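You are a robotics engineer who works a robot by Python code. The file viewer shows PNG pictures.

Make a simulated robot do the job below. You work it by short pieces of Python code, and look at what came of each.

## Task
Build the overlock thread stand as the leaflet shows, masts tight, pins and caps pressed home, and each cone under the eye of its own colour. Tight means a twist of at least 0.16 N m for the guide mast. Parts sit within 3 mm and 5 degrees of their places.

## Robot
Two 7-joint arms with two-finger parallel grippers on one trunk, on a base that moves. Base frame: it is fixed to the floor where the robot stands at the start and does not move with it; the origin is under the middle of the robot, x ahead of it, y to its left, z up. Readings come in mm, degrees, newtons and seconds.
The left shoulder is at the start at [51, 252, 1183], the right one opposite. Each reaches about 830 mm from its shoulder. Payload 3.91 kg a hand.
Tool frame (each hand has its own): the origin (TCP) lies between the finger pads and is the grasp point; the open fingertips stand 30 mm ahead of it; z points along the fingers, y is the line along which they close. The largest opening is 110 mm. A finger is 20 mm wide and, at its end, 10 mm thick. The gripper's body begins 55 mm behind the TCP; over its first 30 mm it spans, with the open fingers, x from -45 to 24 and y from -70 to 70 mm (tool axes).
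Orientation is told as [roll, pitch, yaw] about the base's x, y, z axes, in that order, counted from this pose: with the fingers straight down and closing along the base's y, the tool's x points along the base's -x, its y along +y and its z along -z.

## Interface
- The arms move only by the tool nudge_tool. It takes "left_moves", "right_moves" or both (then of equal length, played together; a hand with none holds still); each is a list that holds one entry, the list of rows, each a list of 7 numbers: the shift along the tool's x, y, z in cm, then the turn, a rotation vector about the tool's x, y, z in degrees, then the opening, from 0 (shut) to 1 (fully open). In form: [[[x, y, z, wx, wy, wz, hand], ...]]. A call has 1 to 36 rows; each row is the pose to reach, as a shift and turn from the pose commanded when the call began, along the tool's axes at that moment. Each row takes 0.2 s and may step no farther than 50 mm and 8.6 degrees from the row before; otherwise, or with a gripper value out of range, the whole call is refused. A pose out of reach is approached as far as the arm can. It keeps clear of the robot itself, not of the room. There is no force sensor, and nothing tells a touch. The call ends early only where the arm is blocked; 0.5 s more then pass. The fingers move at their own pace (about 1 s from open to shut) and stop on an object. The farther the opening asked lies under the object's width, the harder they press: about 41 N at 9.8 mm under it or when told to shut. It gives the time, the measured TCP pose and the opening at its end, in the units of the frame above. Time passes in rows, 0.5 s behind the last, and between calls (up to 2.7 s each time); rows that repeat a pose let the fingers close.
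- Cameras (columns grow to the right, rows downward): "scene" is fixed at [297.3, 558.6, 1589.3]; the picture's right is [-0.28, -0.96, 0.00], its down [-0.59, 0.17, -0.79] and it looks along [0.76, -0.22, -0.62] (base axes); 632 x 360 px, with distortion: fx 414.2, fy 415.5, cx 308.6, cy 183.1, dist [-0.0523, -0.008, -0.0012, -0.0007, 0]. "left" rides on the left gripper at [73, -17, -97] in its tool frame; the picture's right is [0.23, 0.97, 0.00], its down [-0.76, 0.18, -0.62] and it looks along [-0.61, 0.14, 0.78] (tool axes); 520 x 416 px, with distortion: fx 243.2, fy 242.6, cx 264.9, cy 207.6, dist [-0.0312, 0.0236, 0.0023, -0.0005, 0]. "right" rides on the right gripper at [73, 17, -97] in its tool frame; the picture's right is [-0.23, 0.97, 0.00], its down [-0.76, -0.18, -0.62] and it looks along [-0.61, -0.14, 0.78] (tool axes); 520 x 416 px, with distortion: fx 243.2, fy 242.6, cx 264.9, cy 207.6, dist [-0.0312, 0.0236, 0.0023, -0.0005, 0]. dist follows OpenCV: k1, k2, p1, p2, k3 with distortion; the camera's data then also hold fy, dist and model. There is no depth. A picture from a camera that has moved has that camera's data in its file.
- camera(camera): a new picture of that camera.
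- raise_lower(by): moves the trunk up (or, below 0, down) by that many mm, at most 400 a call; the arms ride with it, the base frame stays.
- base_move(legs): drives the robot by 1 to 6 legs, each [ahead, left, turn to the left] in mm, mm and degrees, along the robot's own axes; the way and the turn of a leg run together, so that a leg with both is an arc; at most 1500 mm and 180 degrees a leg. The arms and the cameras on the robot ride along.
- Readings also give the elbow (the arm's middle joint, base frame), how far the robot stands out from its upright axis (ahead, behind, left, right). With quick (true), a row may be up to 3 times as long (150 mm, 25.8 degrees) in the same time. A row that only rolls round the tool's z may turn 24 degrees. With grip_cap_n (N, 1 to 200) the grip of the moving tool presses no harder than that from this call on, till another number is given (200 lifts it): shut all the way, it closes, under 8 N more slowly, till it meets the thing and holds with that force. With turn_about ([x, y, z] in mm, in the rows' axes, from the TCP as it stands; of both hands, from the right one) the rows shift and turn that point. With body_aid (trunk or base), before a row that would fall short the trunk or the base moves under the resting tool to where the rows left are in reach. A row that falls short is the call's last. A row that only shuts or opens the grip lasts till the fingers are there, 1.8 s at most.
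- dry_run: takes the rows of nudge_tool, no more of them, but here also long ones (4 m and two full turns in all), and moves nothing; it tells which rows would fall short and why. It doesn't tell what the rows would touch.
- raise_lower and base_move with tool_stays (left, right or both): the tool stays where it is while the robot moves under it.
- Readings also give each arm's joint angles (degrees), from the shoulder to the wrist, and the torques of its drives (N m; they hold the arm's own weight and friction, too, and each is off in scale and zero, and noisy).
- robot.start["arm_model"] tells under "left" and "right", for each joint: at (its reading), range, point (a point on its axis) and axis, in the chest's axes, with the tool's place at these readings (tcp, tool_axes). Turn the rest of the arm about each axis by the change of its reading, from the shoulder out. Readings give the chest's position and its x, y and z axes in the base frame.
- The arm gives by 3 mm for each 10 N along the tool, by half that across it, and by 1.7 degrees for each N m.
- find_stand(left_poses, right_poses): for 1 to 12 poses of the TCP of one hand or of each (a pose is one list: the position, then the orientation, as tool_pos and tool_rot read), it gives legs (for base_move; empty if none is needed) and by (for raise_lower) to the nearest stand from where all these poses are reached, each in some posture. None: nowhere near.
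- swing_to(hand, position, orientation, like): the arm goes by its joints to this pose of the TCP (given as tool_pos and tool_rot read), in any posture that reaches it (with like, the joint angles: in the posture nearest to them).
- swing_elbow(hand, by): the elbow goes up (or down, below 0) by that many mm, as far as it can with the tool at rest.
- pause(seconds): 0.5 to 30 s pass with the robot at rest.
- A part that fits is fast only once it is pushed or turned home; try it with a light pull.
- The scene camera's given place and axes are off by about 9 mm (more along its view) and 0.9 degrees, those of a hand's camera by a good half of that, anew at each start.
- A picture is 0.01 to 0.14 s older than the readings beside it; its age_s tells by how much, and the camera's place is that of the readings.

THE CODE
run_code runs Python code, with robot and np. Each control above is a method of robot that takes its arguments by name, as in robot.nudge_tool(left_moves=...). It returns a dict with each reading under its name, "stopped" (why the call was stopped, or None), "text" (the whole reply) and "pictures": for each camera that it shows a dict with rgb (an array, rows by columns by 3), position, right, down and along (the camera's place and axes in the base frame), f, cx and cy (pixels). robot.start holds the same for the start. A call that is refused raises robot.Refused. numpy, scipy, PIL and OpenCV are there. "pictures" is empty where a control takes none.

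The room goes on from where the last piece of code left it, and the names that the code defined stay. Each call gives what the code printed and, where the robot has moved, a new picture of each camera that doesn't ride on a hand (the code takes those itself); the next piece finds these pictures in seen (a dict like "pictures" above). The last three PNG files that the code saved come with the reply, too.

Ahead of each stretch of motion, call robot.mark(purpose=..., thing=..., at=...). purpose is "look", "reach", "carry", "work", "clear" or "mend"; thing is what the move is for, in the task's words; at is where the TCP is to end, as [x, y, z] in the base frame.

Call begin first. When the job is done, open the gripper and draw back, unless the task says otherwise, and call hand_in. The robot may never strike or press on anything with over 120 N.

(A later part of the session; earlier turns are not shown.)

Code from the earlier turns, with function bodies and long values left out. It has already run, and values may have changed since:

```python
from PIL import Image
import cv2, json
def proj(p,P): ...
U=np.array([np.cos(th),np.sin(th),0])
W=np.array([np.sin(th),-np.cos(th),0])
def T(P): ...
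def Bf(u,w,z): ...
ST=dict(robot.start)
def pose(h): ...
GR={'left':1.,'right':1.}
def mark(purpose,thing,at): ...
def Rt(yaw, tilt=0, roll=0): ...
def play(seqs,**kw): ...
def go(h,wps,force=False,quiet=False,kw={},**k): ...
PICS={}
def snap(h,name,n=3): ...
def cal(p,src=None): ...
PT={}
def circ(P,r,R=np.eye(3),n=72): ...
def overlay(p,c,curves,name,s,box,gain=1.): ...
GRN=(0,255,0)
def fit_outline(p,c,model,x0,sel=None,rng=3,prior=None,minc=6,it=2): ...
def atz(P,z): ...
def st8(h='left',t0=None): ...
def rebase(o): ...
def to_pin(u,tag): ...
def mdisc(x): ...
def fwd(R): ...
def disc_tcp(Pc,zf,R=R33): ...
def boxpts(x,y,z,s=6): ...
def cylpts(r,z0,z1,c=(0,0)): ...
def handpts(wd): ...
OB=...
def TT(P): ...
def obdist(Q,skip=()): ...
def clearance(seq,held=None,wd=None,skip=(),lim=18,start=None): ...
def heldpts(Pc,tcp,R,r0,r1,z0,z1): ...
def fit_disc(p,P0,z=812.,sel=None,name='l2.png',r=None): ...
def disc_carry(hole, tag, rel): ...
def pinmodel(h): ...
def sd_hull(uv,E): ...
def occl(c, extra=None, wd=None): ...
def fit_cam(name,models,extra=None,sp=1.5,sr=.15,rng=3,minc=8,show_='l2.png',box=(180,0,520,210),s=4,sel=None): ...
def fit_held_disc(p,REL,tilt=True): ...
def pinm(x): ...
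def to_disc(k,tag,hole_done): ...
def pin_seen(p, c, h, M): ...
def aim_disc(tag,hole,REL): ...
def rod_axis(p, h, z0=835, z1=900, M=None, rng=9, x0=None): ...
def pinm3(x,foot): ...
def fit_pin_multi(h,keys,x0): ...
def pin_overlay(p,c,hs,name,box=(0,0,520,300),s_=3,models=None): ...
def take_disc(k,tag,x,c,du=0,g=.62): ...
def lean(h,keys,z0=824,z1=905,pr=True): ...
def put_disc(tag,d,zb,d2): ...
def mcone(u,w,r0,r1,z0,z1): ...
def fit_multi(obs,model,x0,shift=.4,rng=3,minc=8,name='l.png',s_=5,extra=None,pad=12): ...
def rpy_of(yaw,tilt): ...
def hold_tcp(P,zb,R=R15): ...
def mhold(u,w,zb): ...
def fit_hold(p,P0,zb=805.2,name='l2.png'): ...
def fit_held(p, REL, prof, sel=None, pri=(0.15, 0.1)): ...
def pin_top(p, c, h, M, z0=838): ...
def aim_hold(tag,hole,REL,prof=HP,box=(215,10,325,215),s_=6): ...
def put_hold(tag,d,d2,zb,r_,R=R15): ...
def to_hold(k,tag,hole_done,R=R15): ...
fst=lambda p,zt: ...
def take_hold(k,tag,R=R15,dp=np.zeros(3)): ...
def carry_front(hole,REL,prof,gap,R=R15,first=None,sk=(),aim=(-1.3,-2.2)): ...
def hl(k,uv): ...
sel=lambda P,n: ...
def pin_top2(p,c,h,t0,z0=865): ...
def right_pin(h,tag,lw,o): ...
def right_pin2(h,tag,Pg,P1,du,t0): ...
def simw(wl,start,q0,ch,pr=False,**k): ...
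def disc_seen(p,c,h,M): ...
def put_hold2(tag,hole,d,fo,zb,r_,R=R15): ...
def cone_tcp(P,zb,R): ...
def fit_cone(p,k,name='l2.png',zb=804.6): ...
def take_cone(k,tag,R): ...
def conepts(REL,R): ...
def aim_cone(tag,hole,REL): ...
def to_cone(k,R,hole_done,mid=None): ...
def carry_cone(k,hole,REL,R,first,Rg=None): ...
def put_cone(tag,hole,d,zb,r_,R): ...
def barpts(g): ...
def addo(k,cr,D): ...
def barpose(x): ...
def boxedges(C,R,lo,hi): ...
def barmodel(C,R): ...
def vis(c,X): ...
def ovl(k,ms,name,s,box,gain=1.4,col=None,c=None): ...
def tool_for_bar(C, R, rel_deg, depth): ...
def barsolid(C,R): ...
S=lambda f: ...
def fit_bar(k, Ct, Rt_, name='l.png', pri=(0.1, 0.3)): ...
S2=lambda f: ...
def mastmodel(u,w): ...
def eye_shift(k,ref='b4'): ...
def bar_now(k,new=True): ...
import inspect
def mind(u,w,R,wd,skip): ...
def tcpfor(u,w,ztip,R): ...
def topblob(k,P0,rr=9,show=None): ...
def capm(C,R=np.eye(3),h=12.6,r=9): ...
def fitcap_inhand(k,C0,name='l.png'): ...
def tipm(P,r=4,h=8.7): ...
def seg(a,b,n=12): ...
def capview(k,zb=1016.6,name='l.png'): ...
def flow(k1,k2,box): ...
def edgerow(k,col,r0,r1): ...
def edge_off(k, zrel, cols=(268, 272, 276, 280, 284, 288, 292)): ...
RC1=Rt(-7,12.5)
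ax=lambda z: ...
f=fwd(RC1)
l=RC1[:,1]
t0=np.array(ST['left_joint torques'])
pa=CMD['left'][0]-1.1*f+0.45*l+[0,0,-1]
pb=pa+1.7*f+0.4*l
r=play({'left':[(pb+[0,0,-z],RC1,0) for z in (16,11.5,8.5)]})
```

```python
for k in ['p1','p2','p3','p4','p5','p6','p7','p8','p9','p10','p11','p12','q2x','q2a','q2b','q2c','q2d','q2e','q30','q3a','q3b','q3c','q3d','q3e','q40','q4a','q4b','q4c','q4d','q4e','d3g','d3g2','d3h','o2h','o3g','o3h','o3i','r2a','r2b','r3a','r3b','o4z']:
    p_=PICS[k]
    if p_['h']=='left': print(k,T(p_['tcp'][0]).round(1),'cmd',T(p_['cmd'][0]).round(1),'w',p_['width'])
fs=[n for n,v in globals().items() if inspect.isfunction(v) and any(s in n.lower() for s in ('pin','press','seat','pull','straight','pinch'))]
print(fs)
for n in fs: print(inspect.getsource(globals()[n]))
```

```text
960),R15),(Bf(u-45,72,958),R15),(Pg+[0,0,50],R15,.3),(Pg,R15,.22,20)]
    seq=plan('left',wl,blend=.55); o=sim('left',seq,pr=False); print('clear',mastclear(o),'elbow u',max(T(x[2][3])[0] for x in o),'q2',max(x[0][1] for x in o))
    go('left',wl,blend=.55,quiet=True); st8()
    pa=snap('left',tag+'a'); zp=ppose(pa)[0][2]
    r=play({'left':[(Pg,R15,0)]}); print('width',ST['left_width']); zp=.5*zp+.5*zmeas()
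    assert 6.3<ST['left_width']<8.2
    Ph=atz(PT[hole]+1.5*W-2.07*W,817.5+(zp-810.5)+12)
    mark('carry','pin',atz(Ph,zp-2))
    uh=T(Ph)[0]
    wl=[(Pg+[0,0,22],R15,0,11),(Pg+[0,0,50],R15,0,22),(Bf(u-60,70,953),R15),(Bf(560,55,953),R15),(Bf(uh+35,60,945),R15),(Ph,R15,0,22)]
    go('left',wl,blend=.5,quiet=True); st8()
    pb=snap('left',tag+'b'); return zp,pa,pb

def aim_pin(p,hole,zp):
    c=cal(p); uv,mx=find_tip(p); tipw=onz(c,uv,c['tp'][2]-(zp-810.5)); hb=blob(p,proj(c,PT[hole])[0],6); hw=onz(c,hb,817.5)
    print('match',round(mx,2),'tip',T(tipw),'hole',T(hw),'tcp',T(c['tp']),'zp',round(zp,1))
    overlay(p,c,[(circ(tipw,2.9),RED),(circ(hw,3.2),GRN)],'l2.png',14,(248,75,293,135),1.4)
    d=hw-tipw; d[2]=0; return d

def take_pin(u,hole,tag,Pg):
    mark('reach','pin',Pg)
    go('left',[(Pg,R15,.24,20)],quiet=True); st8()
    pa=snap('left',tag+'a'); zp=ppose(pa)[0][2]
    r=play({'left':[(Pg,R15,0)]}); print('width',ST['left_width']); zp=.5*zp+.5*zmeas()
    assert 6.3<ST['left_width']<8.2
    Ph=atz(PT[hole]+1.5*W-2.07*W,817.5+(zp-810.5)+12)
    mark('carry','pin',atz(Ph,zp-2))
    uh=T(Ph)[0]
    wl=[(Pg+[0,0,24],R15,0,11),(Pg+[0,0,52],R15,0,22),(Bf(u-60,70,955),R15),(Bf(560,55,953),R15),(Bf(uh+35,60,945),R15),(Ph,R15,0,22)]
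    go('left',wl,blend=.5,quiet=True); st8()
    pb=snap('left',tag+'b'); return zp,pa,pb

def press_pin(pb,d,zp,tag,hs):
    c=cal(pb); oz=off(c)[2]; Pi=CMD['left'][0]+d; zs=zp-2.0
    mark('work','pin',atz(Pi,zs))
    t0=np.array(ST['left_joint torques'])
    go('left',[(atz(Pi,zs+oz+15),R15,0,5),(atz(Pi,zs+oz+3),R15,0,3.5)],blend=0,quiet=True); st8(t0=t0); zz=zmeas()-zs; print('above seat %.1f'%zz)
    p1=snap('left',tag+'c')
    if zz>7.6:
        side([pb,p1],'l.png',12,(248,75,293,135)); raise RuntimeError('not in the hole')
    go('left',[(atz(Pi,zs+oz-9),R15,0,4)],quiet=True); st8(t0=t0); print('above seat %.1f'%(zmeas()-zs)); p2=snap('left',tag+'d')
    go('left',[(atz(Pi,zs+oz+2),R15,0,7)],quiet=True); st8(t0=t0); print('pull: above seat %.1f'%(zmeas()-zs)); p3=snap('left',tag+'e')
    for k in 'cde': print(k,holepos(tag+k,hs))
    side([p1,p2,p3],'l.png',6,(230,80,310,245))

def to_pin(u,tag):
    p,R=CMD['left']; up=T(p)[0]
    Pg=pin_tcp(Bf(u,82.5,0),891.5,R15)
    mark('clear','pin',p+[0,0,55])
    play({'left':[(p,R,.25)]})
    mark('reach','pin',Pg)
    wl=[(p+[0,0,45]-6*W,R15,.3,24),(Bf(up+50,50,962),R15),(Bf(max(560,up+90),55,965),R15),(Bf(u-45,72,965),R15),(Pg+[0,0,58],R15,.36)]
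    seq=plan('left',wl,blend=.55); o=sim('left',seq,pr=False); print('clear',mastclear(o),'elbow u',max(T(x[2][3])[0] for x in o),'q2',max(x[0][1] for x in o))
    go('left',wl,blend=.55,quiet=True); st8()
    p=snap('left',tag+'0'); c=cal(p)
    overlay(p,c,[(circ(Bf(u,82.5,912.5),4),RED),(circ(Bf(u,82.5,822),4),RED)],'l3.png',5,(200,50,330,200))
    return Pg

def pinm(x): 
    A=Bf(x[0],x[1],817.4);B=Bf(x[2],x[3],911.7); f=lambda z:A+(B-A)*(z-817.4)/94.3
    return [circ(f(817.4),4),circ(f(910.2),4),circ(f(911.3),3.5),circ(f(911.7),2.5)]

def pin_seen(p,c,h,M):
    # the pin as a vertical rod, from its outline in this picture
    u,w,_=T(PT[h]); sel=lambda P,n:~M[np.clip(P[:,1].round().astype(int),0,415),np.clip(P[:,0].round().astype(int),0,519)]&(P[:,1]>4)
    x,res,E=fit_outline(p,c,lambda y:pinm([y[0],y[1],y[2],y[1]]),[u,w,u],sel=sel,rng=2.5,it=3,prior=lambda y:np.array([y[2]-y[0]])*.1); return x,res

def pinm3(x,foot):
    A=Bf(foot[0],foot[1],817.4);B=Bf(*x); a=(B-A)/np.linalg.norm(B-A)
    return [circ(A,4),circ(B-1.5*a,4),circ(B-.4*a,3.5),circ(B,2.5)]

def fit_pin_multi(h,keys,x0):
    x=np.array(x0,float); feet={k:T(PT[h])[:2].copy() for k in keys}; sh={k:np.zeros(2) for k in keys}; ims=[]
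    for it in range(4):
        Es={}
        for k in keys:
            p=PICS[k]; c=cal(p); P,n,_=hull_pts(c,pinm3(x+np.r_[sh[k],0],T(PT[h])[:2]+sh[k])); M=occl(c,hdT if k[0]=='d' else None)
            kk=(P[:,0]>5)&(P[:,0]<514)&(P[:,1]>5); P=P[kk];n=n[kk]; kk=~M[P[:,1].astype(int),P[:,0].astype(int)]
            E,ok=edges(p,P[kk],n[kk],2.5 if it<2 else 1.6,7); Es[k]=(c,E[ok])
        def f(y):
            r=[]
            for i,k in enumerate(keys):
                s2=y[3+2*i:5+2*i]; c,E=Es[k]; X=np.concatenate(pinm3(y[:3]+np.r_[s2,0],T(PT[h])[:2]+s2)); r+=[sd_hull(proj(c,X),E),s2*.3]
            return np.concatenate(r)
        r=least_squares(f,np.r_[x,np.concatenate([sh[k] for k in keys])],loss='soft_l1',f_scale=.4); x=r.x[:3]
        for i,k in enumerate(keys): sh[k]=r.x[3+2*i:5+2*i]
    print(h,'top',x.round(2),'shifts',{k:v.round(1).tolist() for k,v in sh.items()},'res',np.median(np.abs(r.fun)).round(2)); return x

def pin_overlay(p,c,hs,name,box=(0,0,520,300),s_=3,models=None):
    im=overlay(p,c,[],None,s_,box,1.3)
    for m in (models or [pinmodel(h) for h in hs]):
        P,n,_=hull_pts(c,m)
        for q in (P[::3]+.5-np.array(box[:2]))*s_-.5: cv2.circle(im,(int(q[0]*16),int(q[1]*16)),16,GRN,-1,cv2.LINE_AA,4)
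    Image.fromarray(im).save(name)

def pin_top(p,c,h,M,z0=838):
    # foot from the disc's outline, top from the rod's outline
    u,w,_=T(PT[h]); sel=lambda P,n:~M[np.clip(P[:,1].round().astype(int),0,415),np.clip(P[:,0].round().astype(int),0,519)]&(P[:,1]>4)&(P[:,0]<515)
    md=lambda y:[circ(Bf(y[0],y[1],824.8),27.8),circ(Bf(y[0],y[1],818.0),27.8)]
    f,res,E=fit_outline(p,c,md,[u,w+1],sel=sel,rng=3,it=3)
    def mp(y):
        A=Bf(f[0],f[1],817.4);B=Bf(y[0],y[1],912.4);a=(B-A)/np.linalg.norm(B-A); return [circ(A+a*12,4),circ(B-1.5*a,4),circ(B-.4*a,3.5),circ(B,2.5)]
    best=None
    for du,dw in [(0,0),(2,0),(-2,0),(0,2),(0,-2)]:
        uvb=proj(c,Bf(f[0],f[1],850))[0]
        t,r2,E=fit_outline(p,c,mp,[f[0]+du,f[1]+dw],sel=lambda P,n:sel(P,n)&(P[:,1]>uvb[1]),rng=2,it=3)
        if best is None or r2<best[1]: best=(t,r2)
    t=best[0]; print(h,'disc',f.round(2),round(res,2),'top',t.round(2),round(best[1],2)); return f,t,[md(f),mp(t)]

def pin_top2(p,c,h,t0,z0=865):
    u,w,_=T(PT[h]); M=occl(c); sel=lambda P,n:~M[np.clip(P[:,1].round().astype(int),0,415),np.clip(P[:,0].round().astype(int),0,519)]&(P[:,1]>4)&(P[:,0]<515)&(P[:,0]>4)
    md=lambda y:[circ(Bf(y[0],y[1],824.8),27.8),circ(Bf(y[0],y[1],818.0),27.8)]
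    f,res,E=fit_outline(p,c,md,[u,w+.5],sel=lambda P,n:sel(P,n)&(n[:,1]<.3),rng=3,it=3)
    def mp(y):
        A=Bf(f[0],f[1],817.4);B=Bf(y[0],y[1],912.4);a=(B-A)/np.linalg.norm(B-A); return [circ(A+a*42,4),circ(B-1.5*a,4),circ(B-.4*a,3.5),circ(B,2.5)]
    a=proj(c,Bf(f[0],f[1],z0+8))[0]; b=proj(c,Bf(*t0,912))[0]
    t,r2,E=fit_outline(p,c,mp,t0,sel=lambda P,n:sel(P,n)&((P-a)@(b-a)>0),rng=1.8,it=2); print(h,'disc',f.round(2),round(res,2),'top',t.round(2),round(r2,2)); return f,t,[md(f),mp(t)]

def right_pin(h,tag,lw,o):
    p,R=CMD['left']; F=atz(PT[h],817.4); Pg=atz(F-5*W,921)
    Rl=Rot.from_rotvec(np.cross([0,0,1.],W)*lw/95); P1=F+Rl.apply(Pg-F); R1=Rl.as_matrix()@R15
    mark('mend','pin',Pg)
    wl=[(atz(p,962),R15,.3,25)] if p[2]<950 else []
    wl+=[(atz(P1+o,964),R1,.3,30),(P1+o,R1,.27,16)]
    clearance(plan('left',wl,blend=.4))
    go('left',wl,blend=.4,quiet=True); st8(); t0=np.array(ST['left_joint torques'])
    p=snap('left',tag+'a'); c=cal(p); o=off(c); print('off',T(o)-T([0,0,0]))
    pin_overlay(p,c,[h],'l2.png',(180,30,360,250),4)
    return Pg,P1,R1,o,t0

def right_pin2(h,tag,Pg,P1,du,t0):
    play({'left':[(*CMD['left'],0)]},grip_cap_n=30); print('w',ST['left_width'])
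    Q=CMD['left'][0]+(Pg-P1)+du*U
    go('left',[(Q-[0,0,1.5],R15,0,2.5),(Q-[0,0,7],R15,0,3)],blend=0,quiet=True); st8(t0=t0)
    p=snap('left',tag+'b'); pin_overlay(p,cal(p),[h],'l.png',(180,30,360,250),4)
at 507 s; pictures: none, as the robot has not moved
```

```python
for k in ['p5','p6','p7','p8','p9','p10','p11','p12','q2a','q2b','q2c','q2d','q2e','q3a','q3b','q3c','q3d','q3e','q4a','q4b','q4c','q4d','q4e','d3g','d3g2','d3h','o2h','o3g','o3h','o3i','r2a','r2b','r3a','r3b','o4z']:
    p_=PICS[k]
    if p_['h']=='left': print(k,T(p_['tcp'][0]).round(1),'cmd',T(p_['cmd'][0]).round(1),'err',(T(p_['tcp'][0])-T(p_['cmd'][0])).round(1),'w',p_['width'])
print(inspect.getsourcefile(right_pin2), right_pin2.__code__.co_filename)
```

```text
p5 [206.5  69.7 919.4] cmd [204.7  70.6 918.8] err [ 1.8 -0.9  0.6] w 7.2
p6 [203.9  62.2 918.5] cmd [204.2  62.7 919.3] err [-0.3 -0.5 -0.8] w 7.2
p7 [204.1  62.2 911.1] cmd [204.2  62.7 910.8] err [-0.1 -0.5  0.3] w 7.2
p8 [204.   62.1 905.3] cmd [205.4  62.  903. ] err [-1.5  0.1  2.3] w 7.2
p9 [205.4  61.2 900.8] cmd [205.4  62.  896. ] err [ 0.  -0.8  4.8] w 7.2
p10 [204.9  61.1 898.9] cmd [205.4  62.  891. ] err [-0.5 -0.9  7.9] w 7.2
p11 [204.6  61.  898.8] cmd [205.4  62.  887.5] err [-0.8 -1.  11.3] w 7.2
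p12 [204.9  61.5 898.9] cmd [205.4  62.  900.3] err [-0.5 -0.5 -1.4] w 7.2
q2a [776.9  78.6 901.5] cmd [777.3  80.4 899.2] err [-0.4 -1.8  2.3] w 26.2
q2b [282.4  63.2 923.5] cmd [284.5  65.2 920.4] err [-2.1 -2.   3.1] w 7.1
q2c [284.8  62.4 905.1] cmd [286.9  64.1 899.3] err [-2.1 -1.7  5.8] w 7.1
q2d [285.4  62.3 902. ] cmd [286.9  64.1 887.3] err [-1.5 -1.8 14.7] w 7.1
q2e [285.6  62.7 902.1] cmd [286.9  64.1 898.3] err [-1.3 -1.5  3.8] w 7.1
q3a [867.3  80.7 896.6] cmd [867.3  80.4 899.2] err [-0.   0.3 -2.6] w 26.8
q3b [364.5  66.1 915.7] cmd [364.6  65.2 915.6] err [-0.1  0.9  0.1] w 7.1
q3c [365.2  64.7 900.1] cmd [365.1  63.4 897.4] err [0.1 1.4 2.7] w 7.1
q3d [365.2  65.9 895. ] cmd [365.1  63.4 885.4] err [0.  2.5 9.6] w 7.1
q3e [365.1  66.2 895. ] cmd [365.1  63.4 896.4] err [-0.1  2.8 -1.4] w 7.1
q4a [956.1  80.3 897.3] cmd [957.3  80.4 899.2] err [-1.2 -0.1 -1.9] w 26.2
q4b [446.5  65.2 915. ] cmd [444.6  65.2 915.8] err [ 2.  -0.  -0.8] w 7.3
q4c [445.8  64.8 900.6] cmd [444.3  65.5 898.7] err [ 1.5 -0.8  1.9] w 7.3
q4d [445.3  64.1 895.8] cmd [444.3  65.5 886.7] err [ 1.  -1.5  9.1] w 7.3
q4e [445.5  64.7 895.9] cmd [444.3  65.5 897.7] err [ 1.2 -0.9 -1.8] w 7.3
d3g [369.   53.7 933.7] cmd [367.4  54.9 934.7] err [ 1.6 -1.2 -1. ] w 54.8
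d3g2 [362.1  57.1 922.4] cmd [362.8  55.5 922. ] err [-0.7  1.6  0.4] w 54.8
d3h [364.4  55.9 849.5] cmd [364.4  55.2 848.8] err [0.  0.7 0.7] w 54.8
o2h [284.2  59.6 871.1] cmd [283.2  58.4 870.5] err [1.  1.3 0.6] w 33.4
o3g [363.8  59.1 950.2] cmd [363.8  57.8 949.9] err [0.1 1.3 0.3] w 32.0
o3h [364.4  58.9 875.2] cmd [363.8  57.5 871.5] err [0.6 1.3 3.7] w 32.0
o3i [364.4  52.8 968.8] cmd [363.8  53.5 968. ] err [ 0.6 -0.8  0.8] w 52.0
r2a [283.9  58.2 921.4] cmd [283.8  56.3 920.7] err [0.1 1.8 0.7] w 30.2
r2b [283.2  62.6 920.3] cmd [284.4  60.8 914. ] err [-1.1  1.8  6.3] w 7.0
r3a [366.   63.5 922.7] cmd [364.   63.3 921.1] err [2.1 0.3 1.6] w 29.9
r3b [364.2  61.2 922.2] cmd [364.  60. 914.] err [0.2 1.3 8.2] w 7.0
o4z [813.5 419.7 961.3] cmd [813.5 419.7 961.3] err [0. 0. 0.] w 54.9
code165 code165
at 507 s; pictures: none, as the robot has not moved
```

```python
keys=list(PICS.keys()); ims=[]
for i,h in enumerate(['h1','h2','h3','h4']):
    i0=keys.index(f'k{i+1}h'); P=atz(PT[h],931.5); L=[]
    for k in keys[i0:]:
        p_=PICS[k]
        if p_['h']!='left': continue
        c_=cal(p_); v=P-c_['position']; d=np.linalg.norm(v)
        if v@c_['along']<40: continue
        uv=proj(c_,P[None])[0]; ang=np.degrees(np.arccos(-v[2]/d))
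        if 8<uv[0]<512 and 8<uv[1]<250 and ang<42: L.append((round(ang),round(d),k,uv.round().tolist()))
    print(h,sorted(L))
```

```text
h1 [(41, 312, 'b5', [174.0, 205.0])]
h2 [(28, 267, 'b5', [174.0, 144.0]), (30, 257, 'b6', [172.0, 154.0]), (31, 246, 'b7', [170.0, 159.0]), (33, 238, 'b8', [168.0, 165.0])]
h3 [(13, 242, 'b5', [174.0, 54.0]), (14, 229, 'b6', [171.0, 62.0]), (15, 217, 'b7', [168.0, 63.0]), (16, 208, 'b8', [166.0, 67.0])]
h4 []
at 507 s; pictures: none, as the robot has not moved
```

```python
OB['capL']=(481,127.9,9,9,1016,1030)
pz=pb+[0,0,-11.8]-0.3*U+0.3*W
RL=Rt(-7,0); PL=Bf(332,48,1165)
wl=[(pz+[0,0,45],RC1,.36,22),(Bf(420,85,1150),Rt(-7,5),.7),(PL,RL,1.)]
sg=GR['left']; GR['left']=.33
seq,o=simw(wl,(pz,RC1),np.array(ST['left_joint angles']),None); GR['left']=sg
clearance(seq,start=(pz,RC1,.33),lim=30)
mark('clear','cap',PL)
r=play({'left':[(pz,RC1,0),(pz,RC1,.33)]}); print(r['stopped']); st8(t0=t0)
p=snap('left','c1m'); ovl('c1m',[],'l2.png',7,(200,90,330,210),1.3)
r=go('left',wl,quiet=True); print(r['stopped']); st8()
p=snap('left','f1',n=6); c=cal(p); s=snap('scene','sf1',n=6)
overlay(p,c,[],'l.png',3,(0,0,520,300),1.3)
ovl('sf1',[],'s.png',5,(235,155,425,360),1.4)
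```

```text
e 0.0 mast 225 elbow u 795 qmin [125.  18. -91. 103.  89. -98.  92.] qmax [134.  48. -83. 128. 113. -92. 100.]
near: {'fing-eyes': (2.9, 0), 'fing-bar': (4.1, 0), 'fing-capL': (8.4, 0), 'fing-tipL': (13.4, 0), 'fing-colL': (14.0, 0), 'fing-mastL': (20.6, 0)}
None
T [ 480.7  122.8 1048.7] err [-2.   1.5 -1.1] rot [0.2 0.2 0.1] fk [-0.9  0.9 -0.5] w 36.8 tau [15.56, -0.01, 7.1, -1.0, -0.18, -0.07, 0.07] F [0.1 0.1 0.5] q7 92.8
None
T [ 330.4   50.4 1163.9] err [-1.6  2.4 -1.1] rot [-0.3  0.   0.2] fk [-1.6  1.7 -1.1] w 110.0 tau [17.28, 1.9, 8.38, -1.86, 0.02, 0.0, 0.05] F  q7 100.1
at 509 s; pictures: scene, l2.png, l.png, s.png
```

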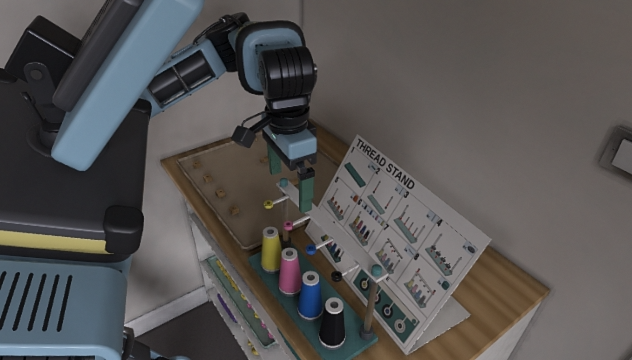

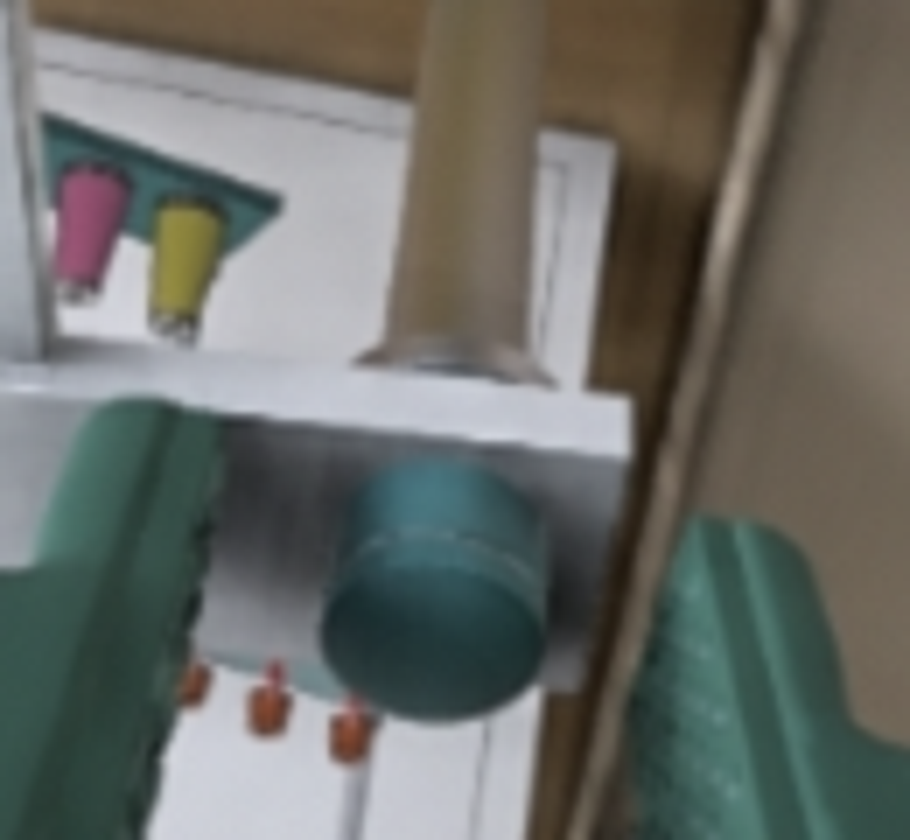

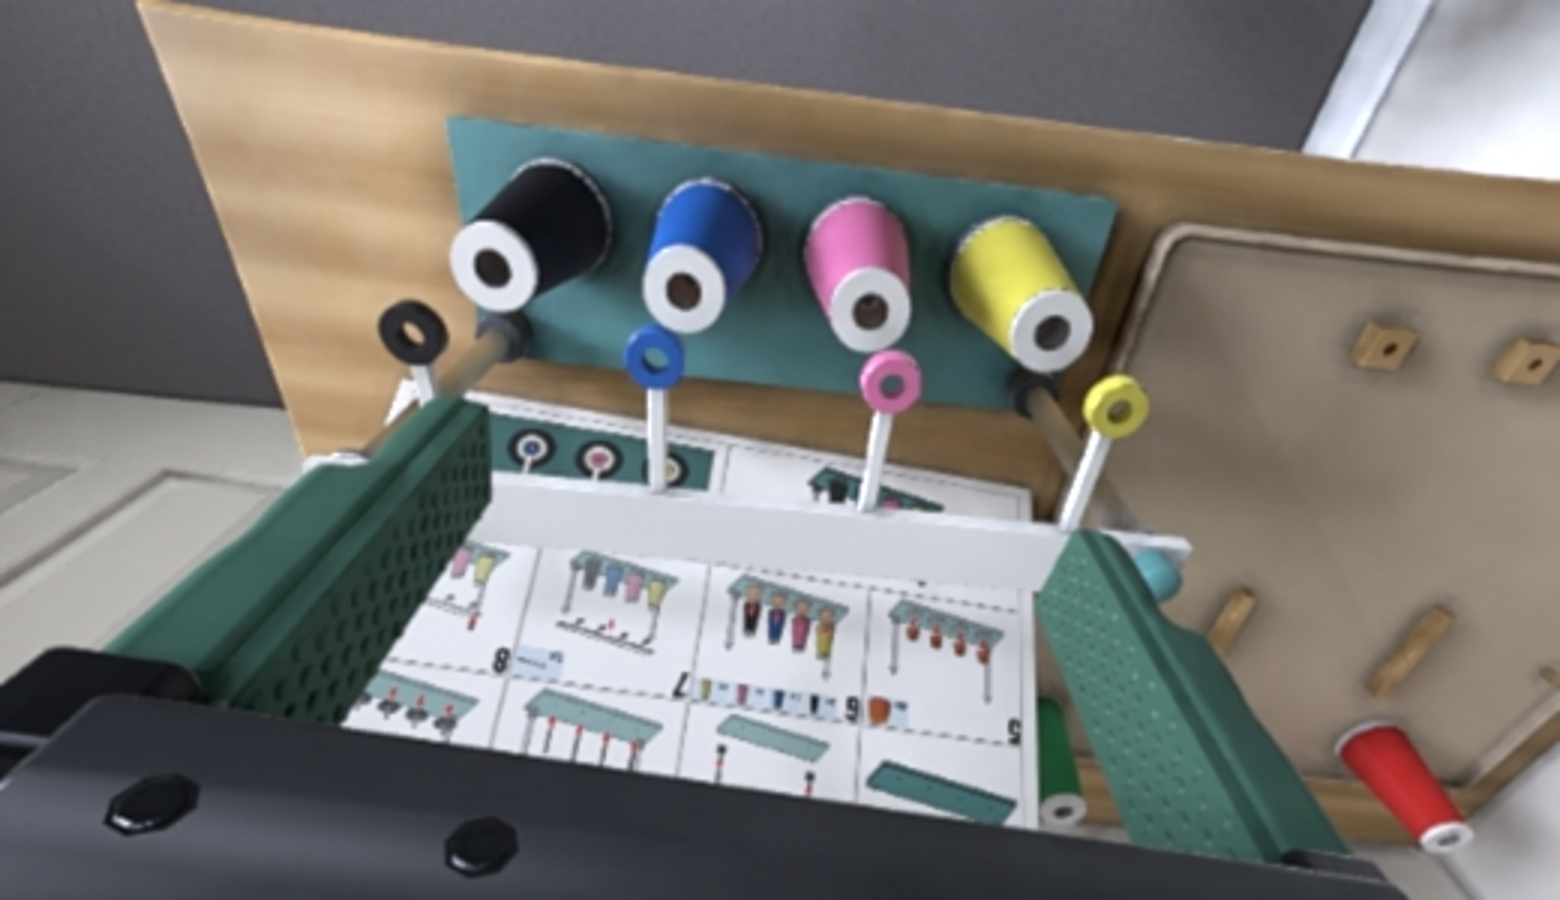

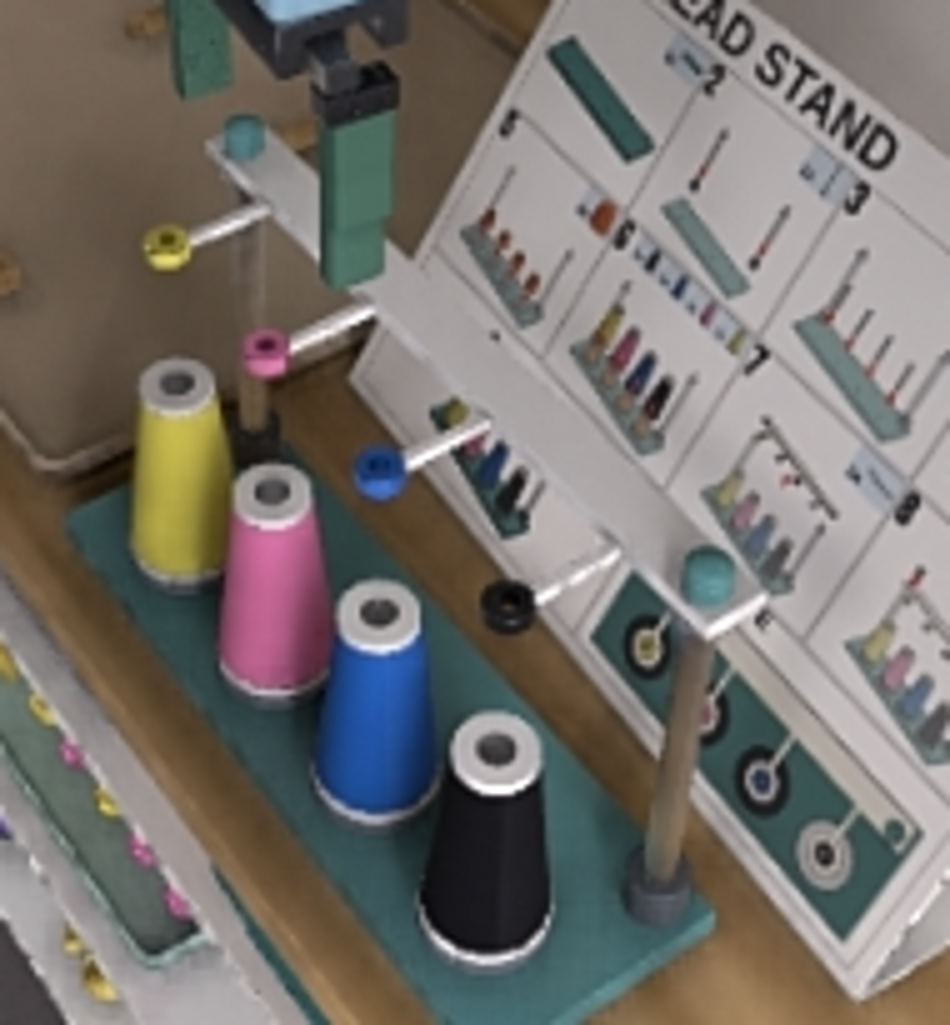

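```python
ims=[]
for h in ['h1','h2','h3','h4']:
    u,w,_=T(PT[h])
    x,res,E=fit_outline(p,c,lambda y:[circ(Bf(y[0],y[1],931.5),17.3)],[u,w],rng=3,it=3)
    xb,res2,E=fit_outline(p,c,lambda y:[circ(Bf(y[0],y[1],825.5),28)],[u,w],sel=lambda P,n:n[:,1]<-.1,rng=3,it=3)
    xe,res3,E=fit_outline(p,c,lambda y:[circ(Bf(y[0],y[1],1016.5),10.5),circ(Bf(y[0],y[1],1010),10.5)],[u,w],rng=3,it=3)
    print(h,'top',(x-[u,w]).round(1),'foot',(xb-[u,w]).round(1),'eye',(xe-[u,w]).round(1),[round(v,2) for v in (res,res2,res3)])
    uv=proj(c,Bf(*x,931.5)[None])[0]; box=(int(uv[0]-16),int(uv[1]-16),int(uv[0]+16),int(uv[1]+16))
    ims.append(np.concatenate([overlay(p,c,[],None,12,box,2.4),overlay(p,c,[(circ(Bf(*x,911.7),4,n=24),GRN)],None,12,box,2.4)],0))
Image.fromarray(np.concatenate(ims,1)).save('l.png')
ovl('sf1',capm(Bf(168.6,127.8,1016.3))+capm(Bf(481,127.9,1016.3)),'s.png',7,(265,170,395,290),1.4)
print('right hand',T(pose('right')[0]),ST['right_width'])
```

```text
h1 top [ 0.5 -0.3] foot [-2.8  2.9] eye [0.7 0.4] [0.26, 0.14, 0.37]
h2 top [-0.7  0.6] foot [-1.2  0.8] eye [0.1 0.6] [0.13, 0.12, 0.51]
h3 top [-1.3  0.4] foot [-1.3  0.9] eye [0.5 1.5] [0.14, 0.14, 0.38]
h4 top [-0.9  0.5] foot [-0.5  0.9] eye [-0.6  1.1] [0.24, 0.12, 0.42]
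right hand [ -45.1 -147.7  884.1] 78.9
at 509 s; pictures: l.png, s.png
```

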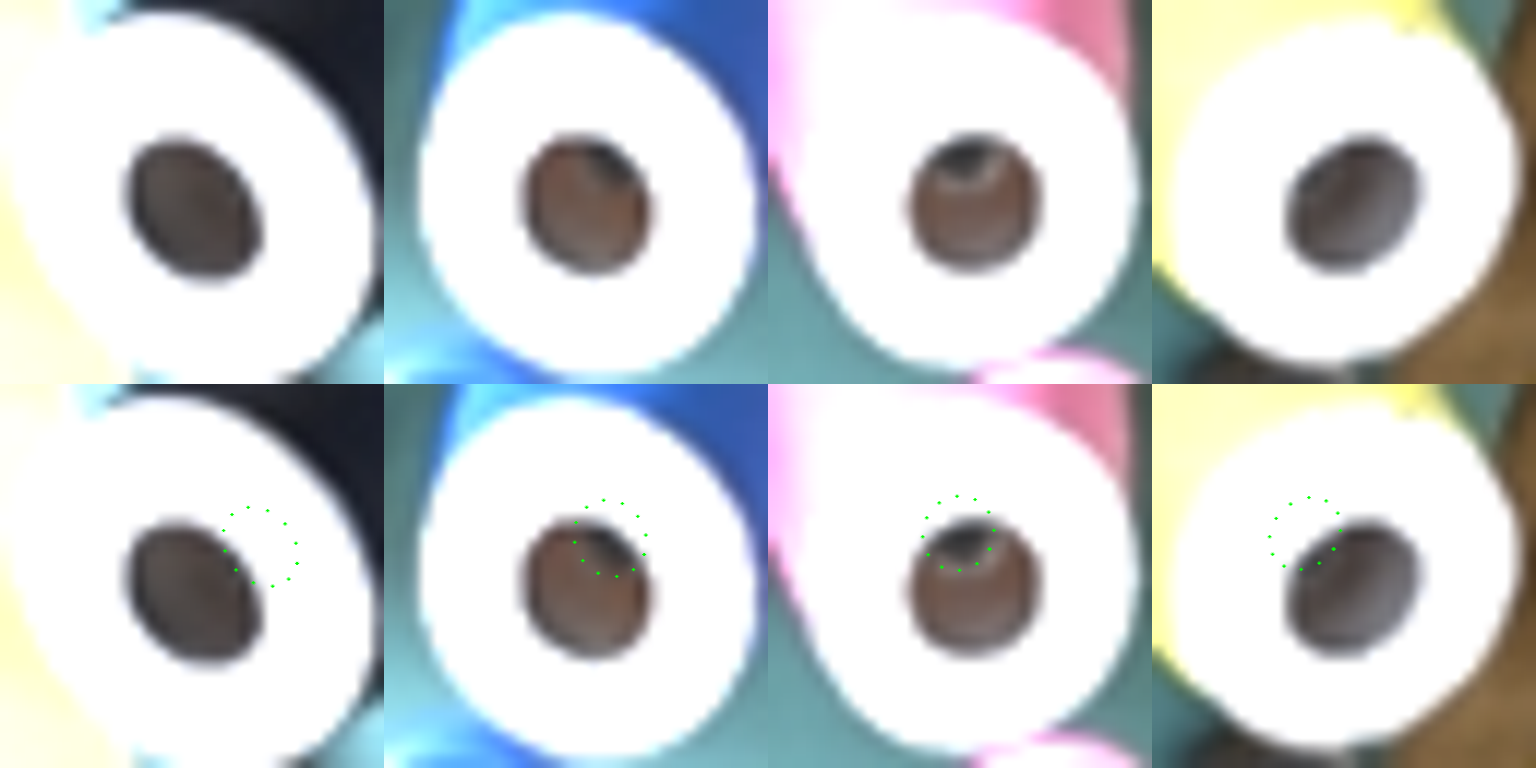

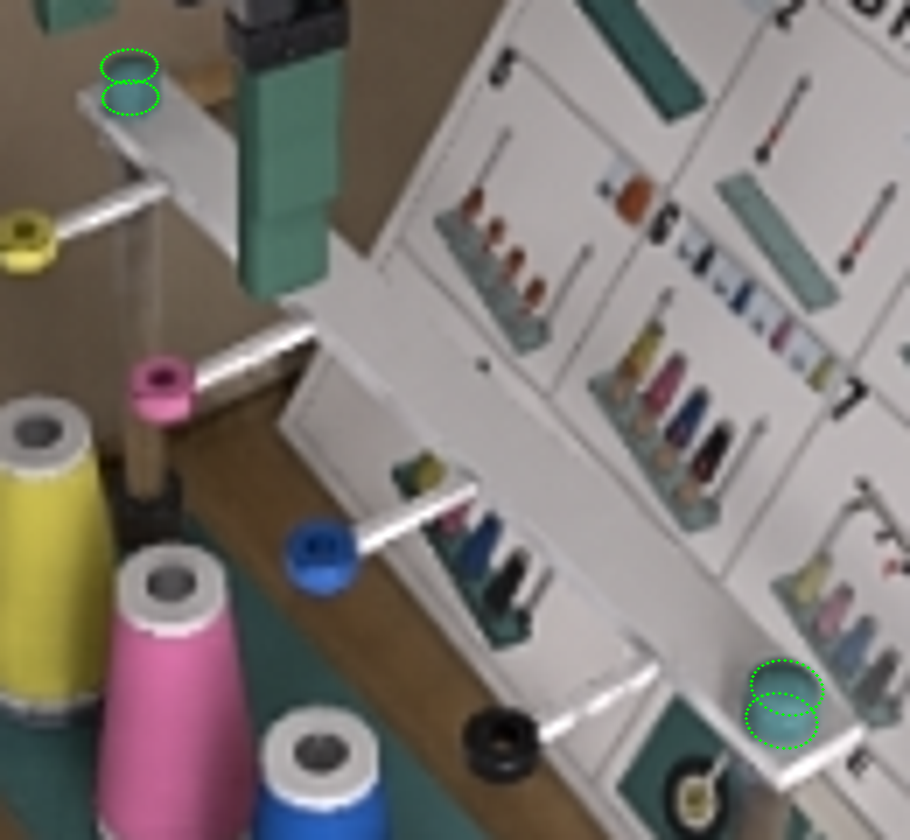

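```python
ims=[]
for h in ['h1','h2']:
    u,w,_=T(PT[h]); uv=proj(c,Bf(u,w,850)[None])[0]; box=(int(uv[0]-36),int(uv[1]-32),int(uv[0]+32),int(uv[1]+42))
    ims.append(overlay(p,c,[(circ(Bf(u-.7,w+.6,825.5),28),GRN),(circ(Bf(u-.7,w+.6,931.5),17.3),GRN)],None,10,box,1.5))
Image.fromarray(np.concatenate(ims,1)).save('l.png')
s0=robot.start['pictures']['scene']['rgb']
A=np.concatenate([s0,np.clip(s['rgb'],0,255).astype(np.uint8)],0); Image.fromarray(cv2.resize(A,None,fx=2,fy=2,interpolation=cv2.INTER_CUBIC)).save('s.png')
for n in ('red','green'):
    o_=OB[n]; x,res,E=fit_outline(p,c,lambda y:[circ(Bf(y[0],y[1],910),17.3)],[o_[0],o_[1]],rng=3,it=3); print(n,(x-np.array(o_[:2])).round(1),round(res,2))
```

```text
red [-3.8 -1.1] 0.13
green [-4.2 -6.3] 0.27
at 509 s; pictures: l.png, s.png
```

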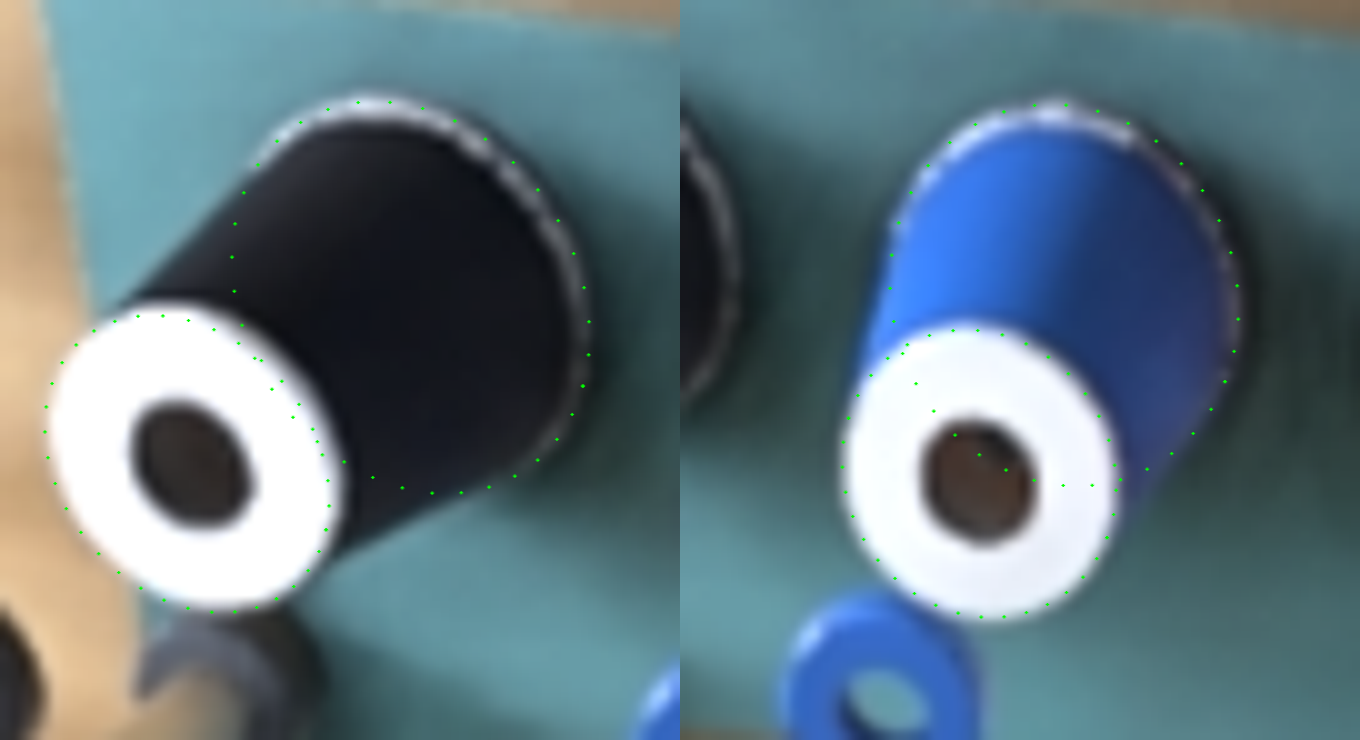

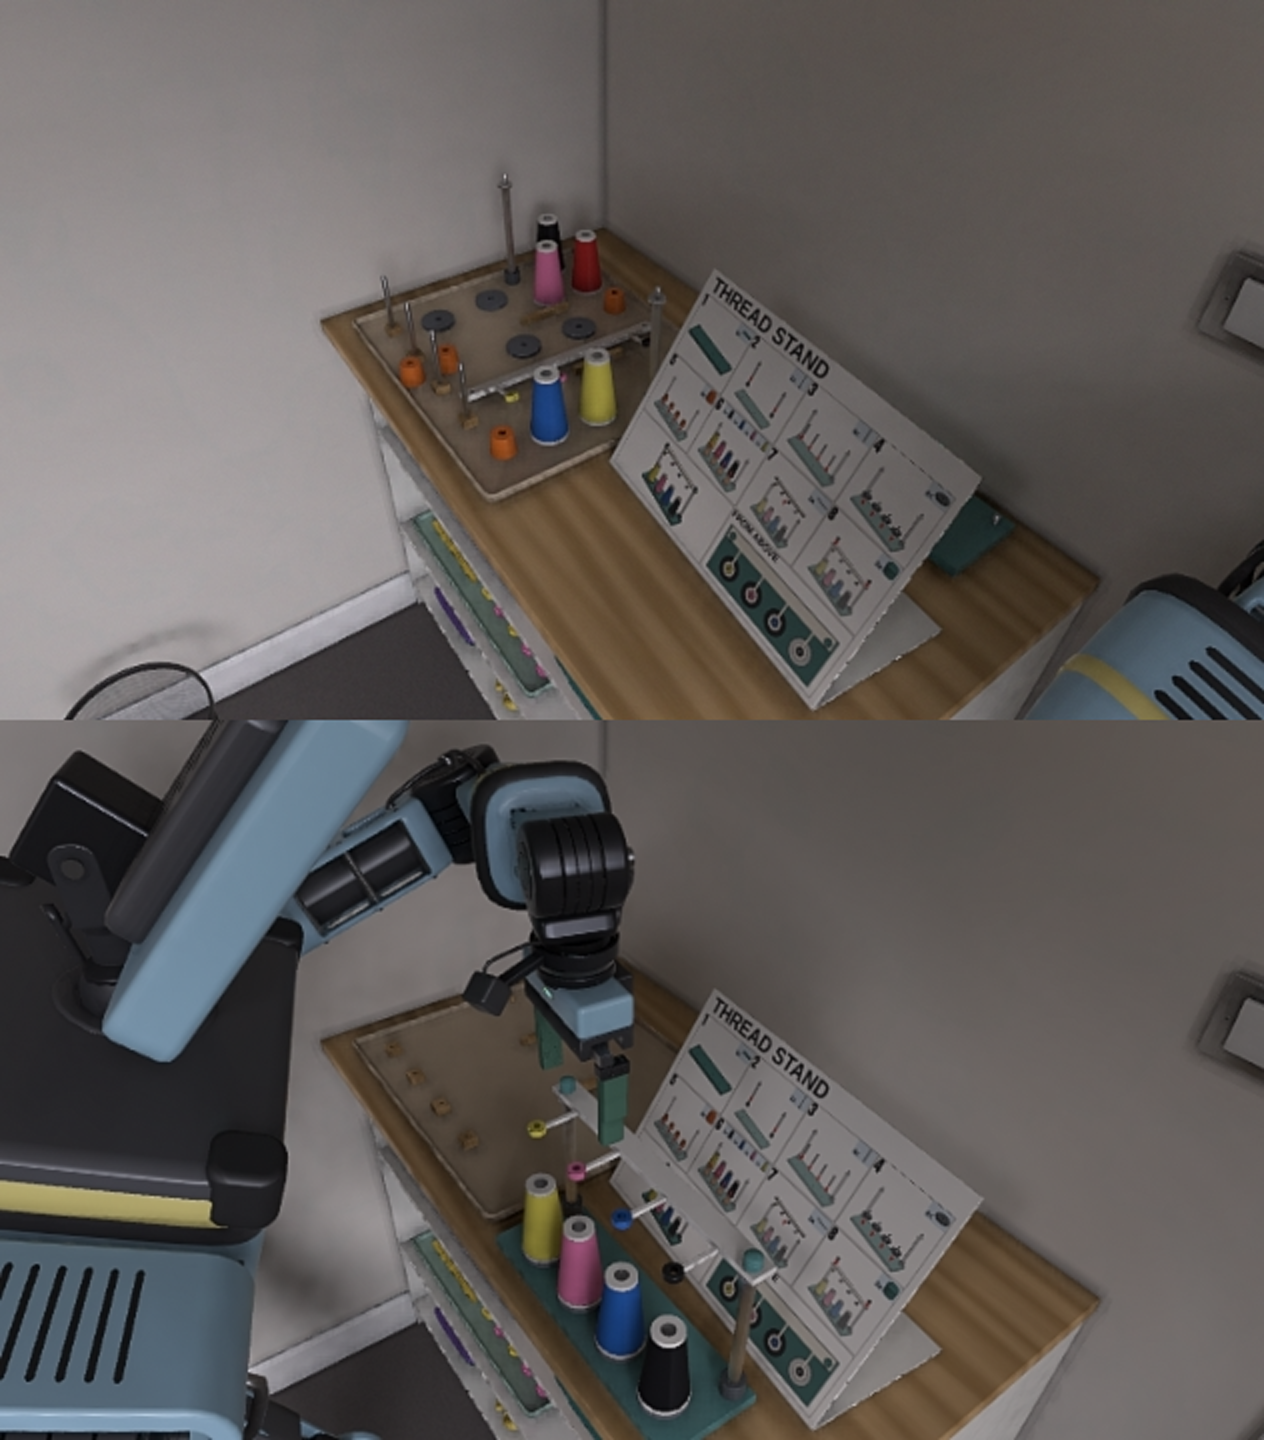

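Request:
hand_in()

```text
Handed in.
```

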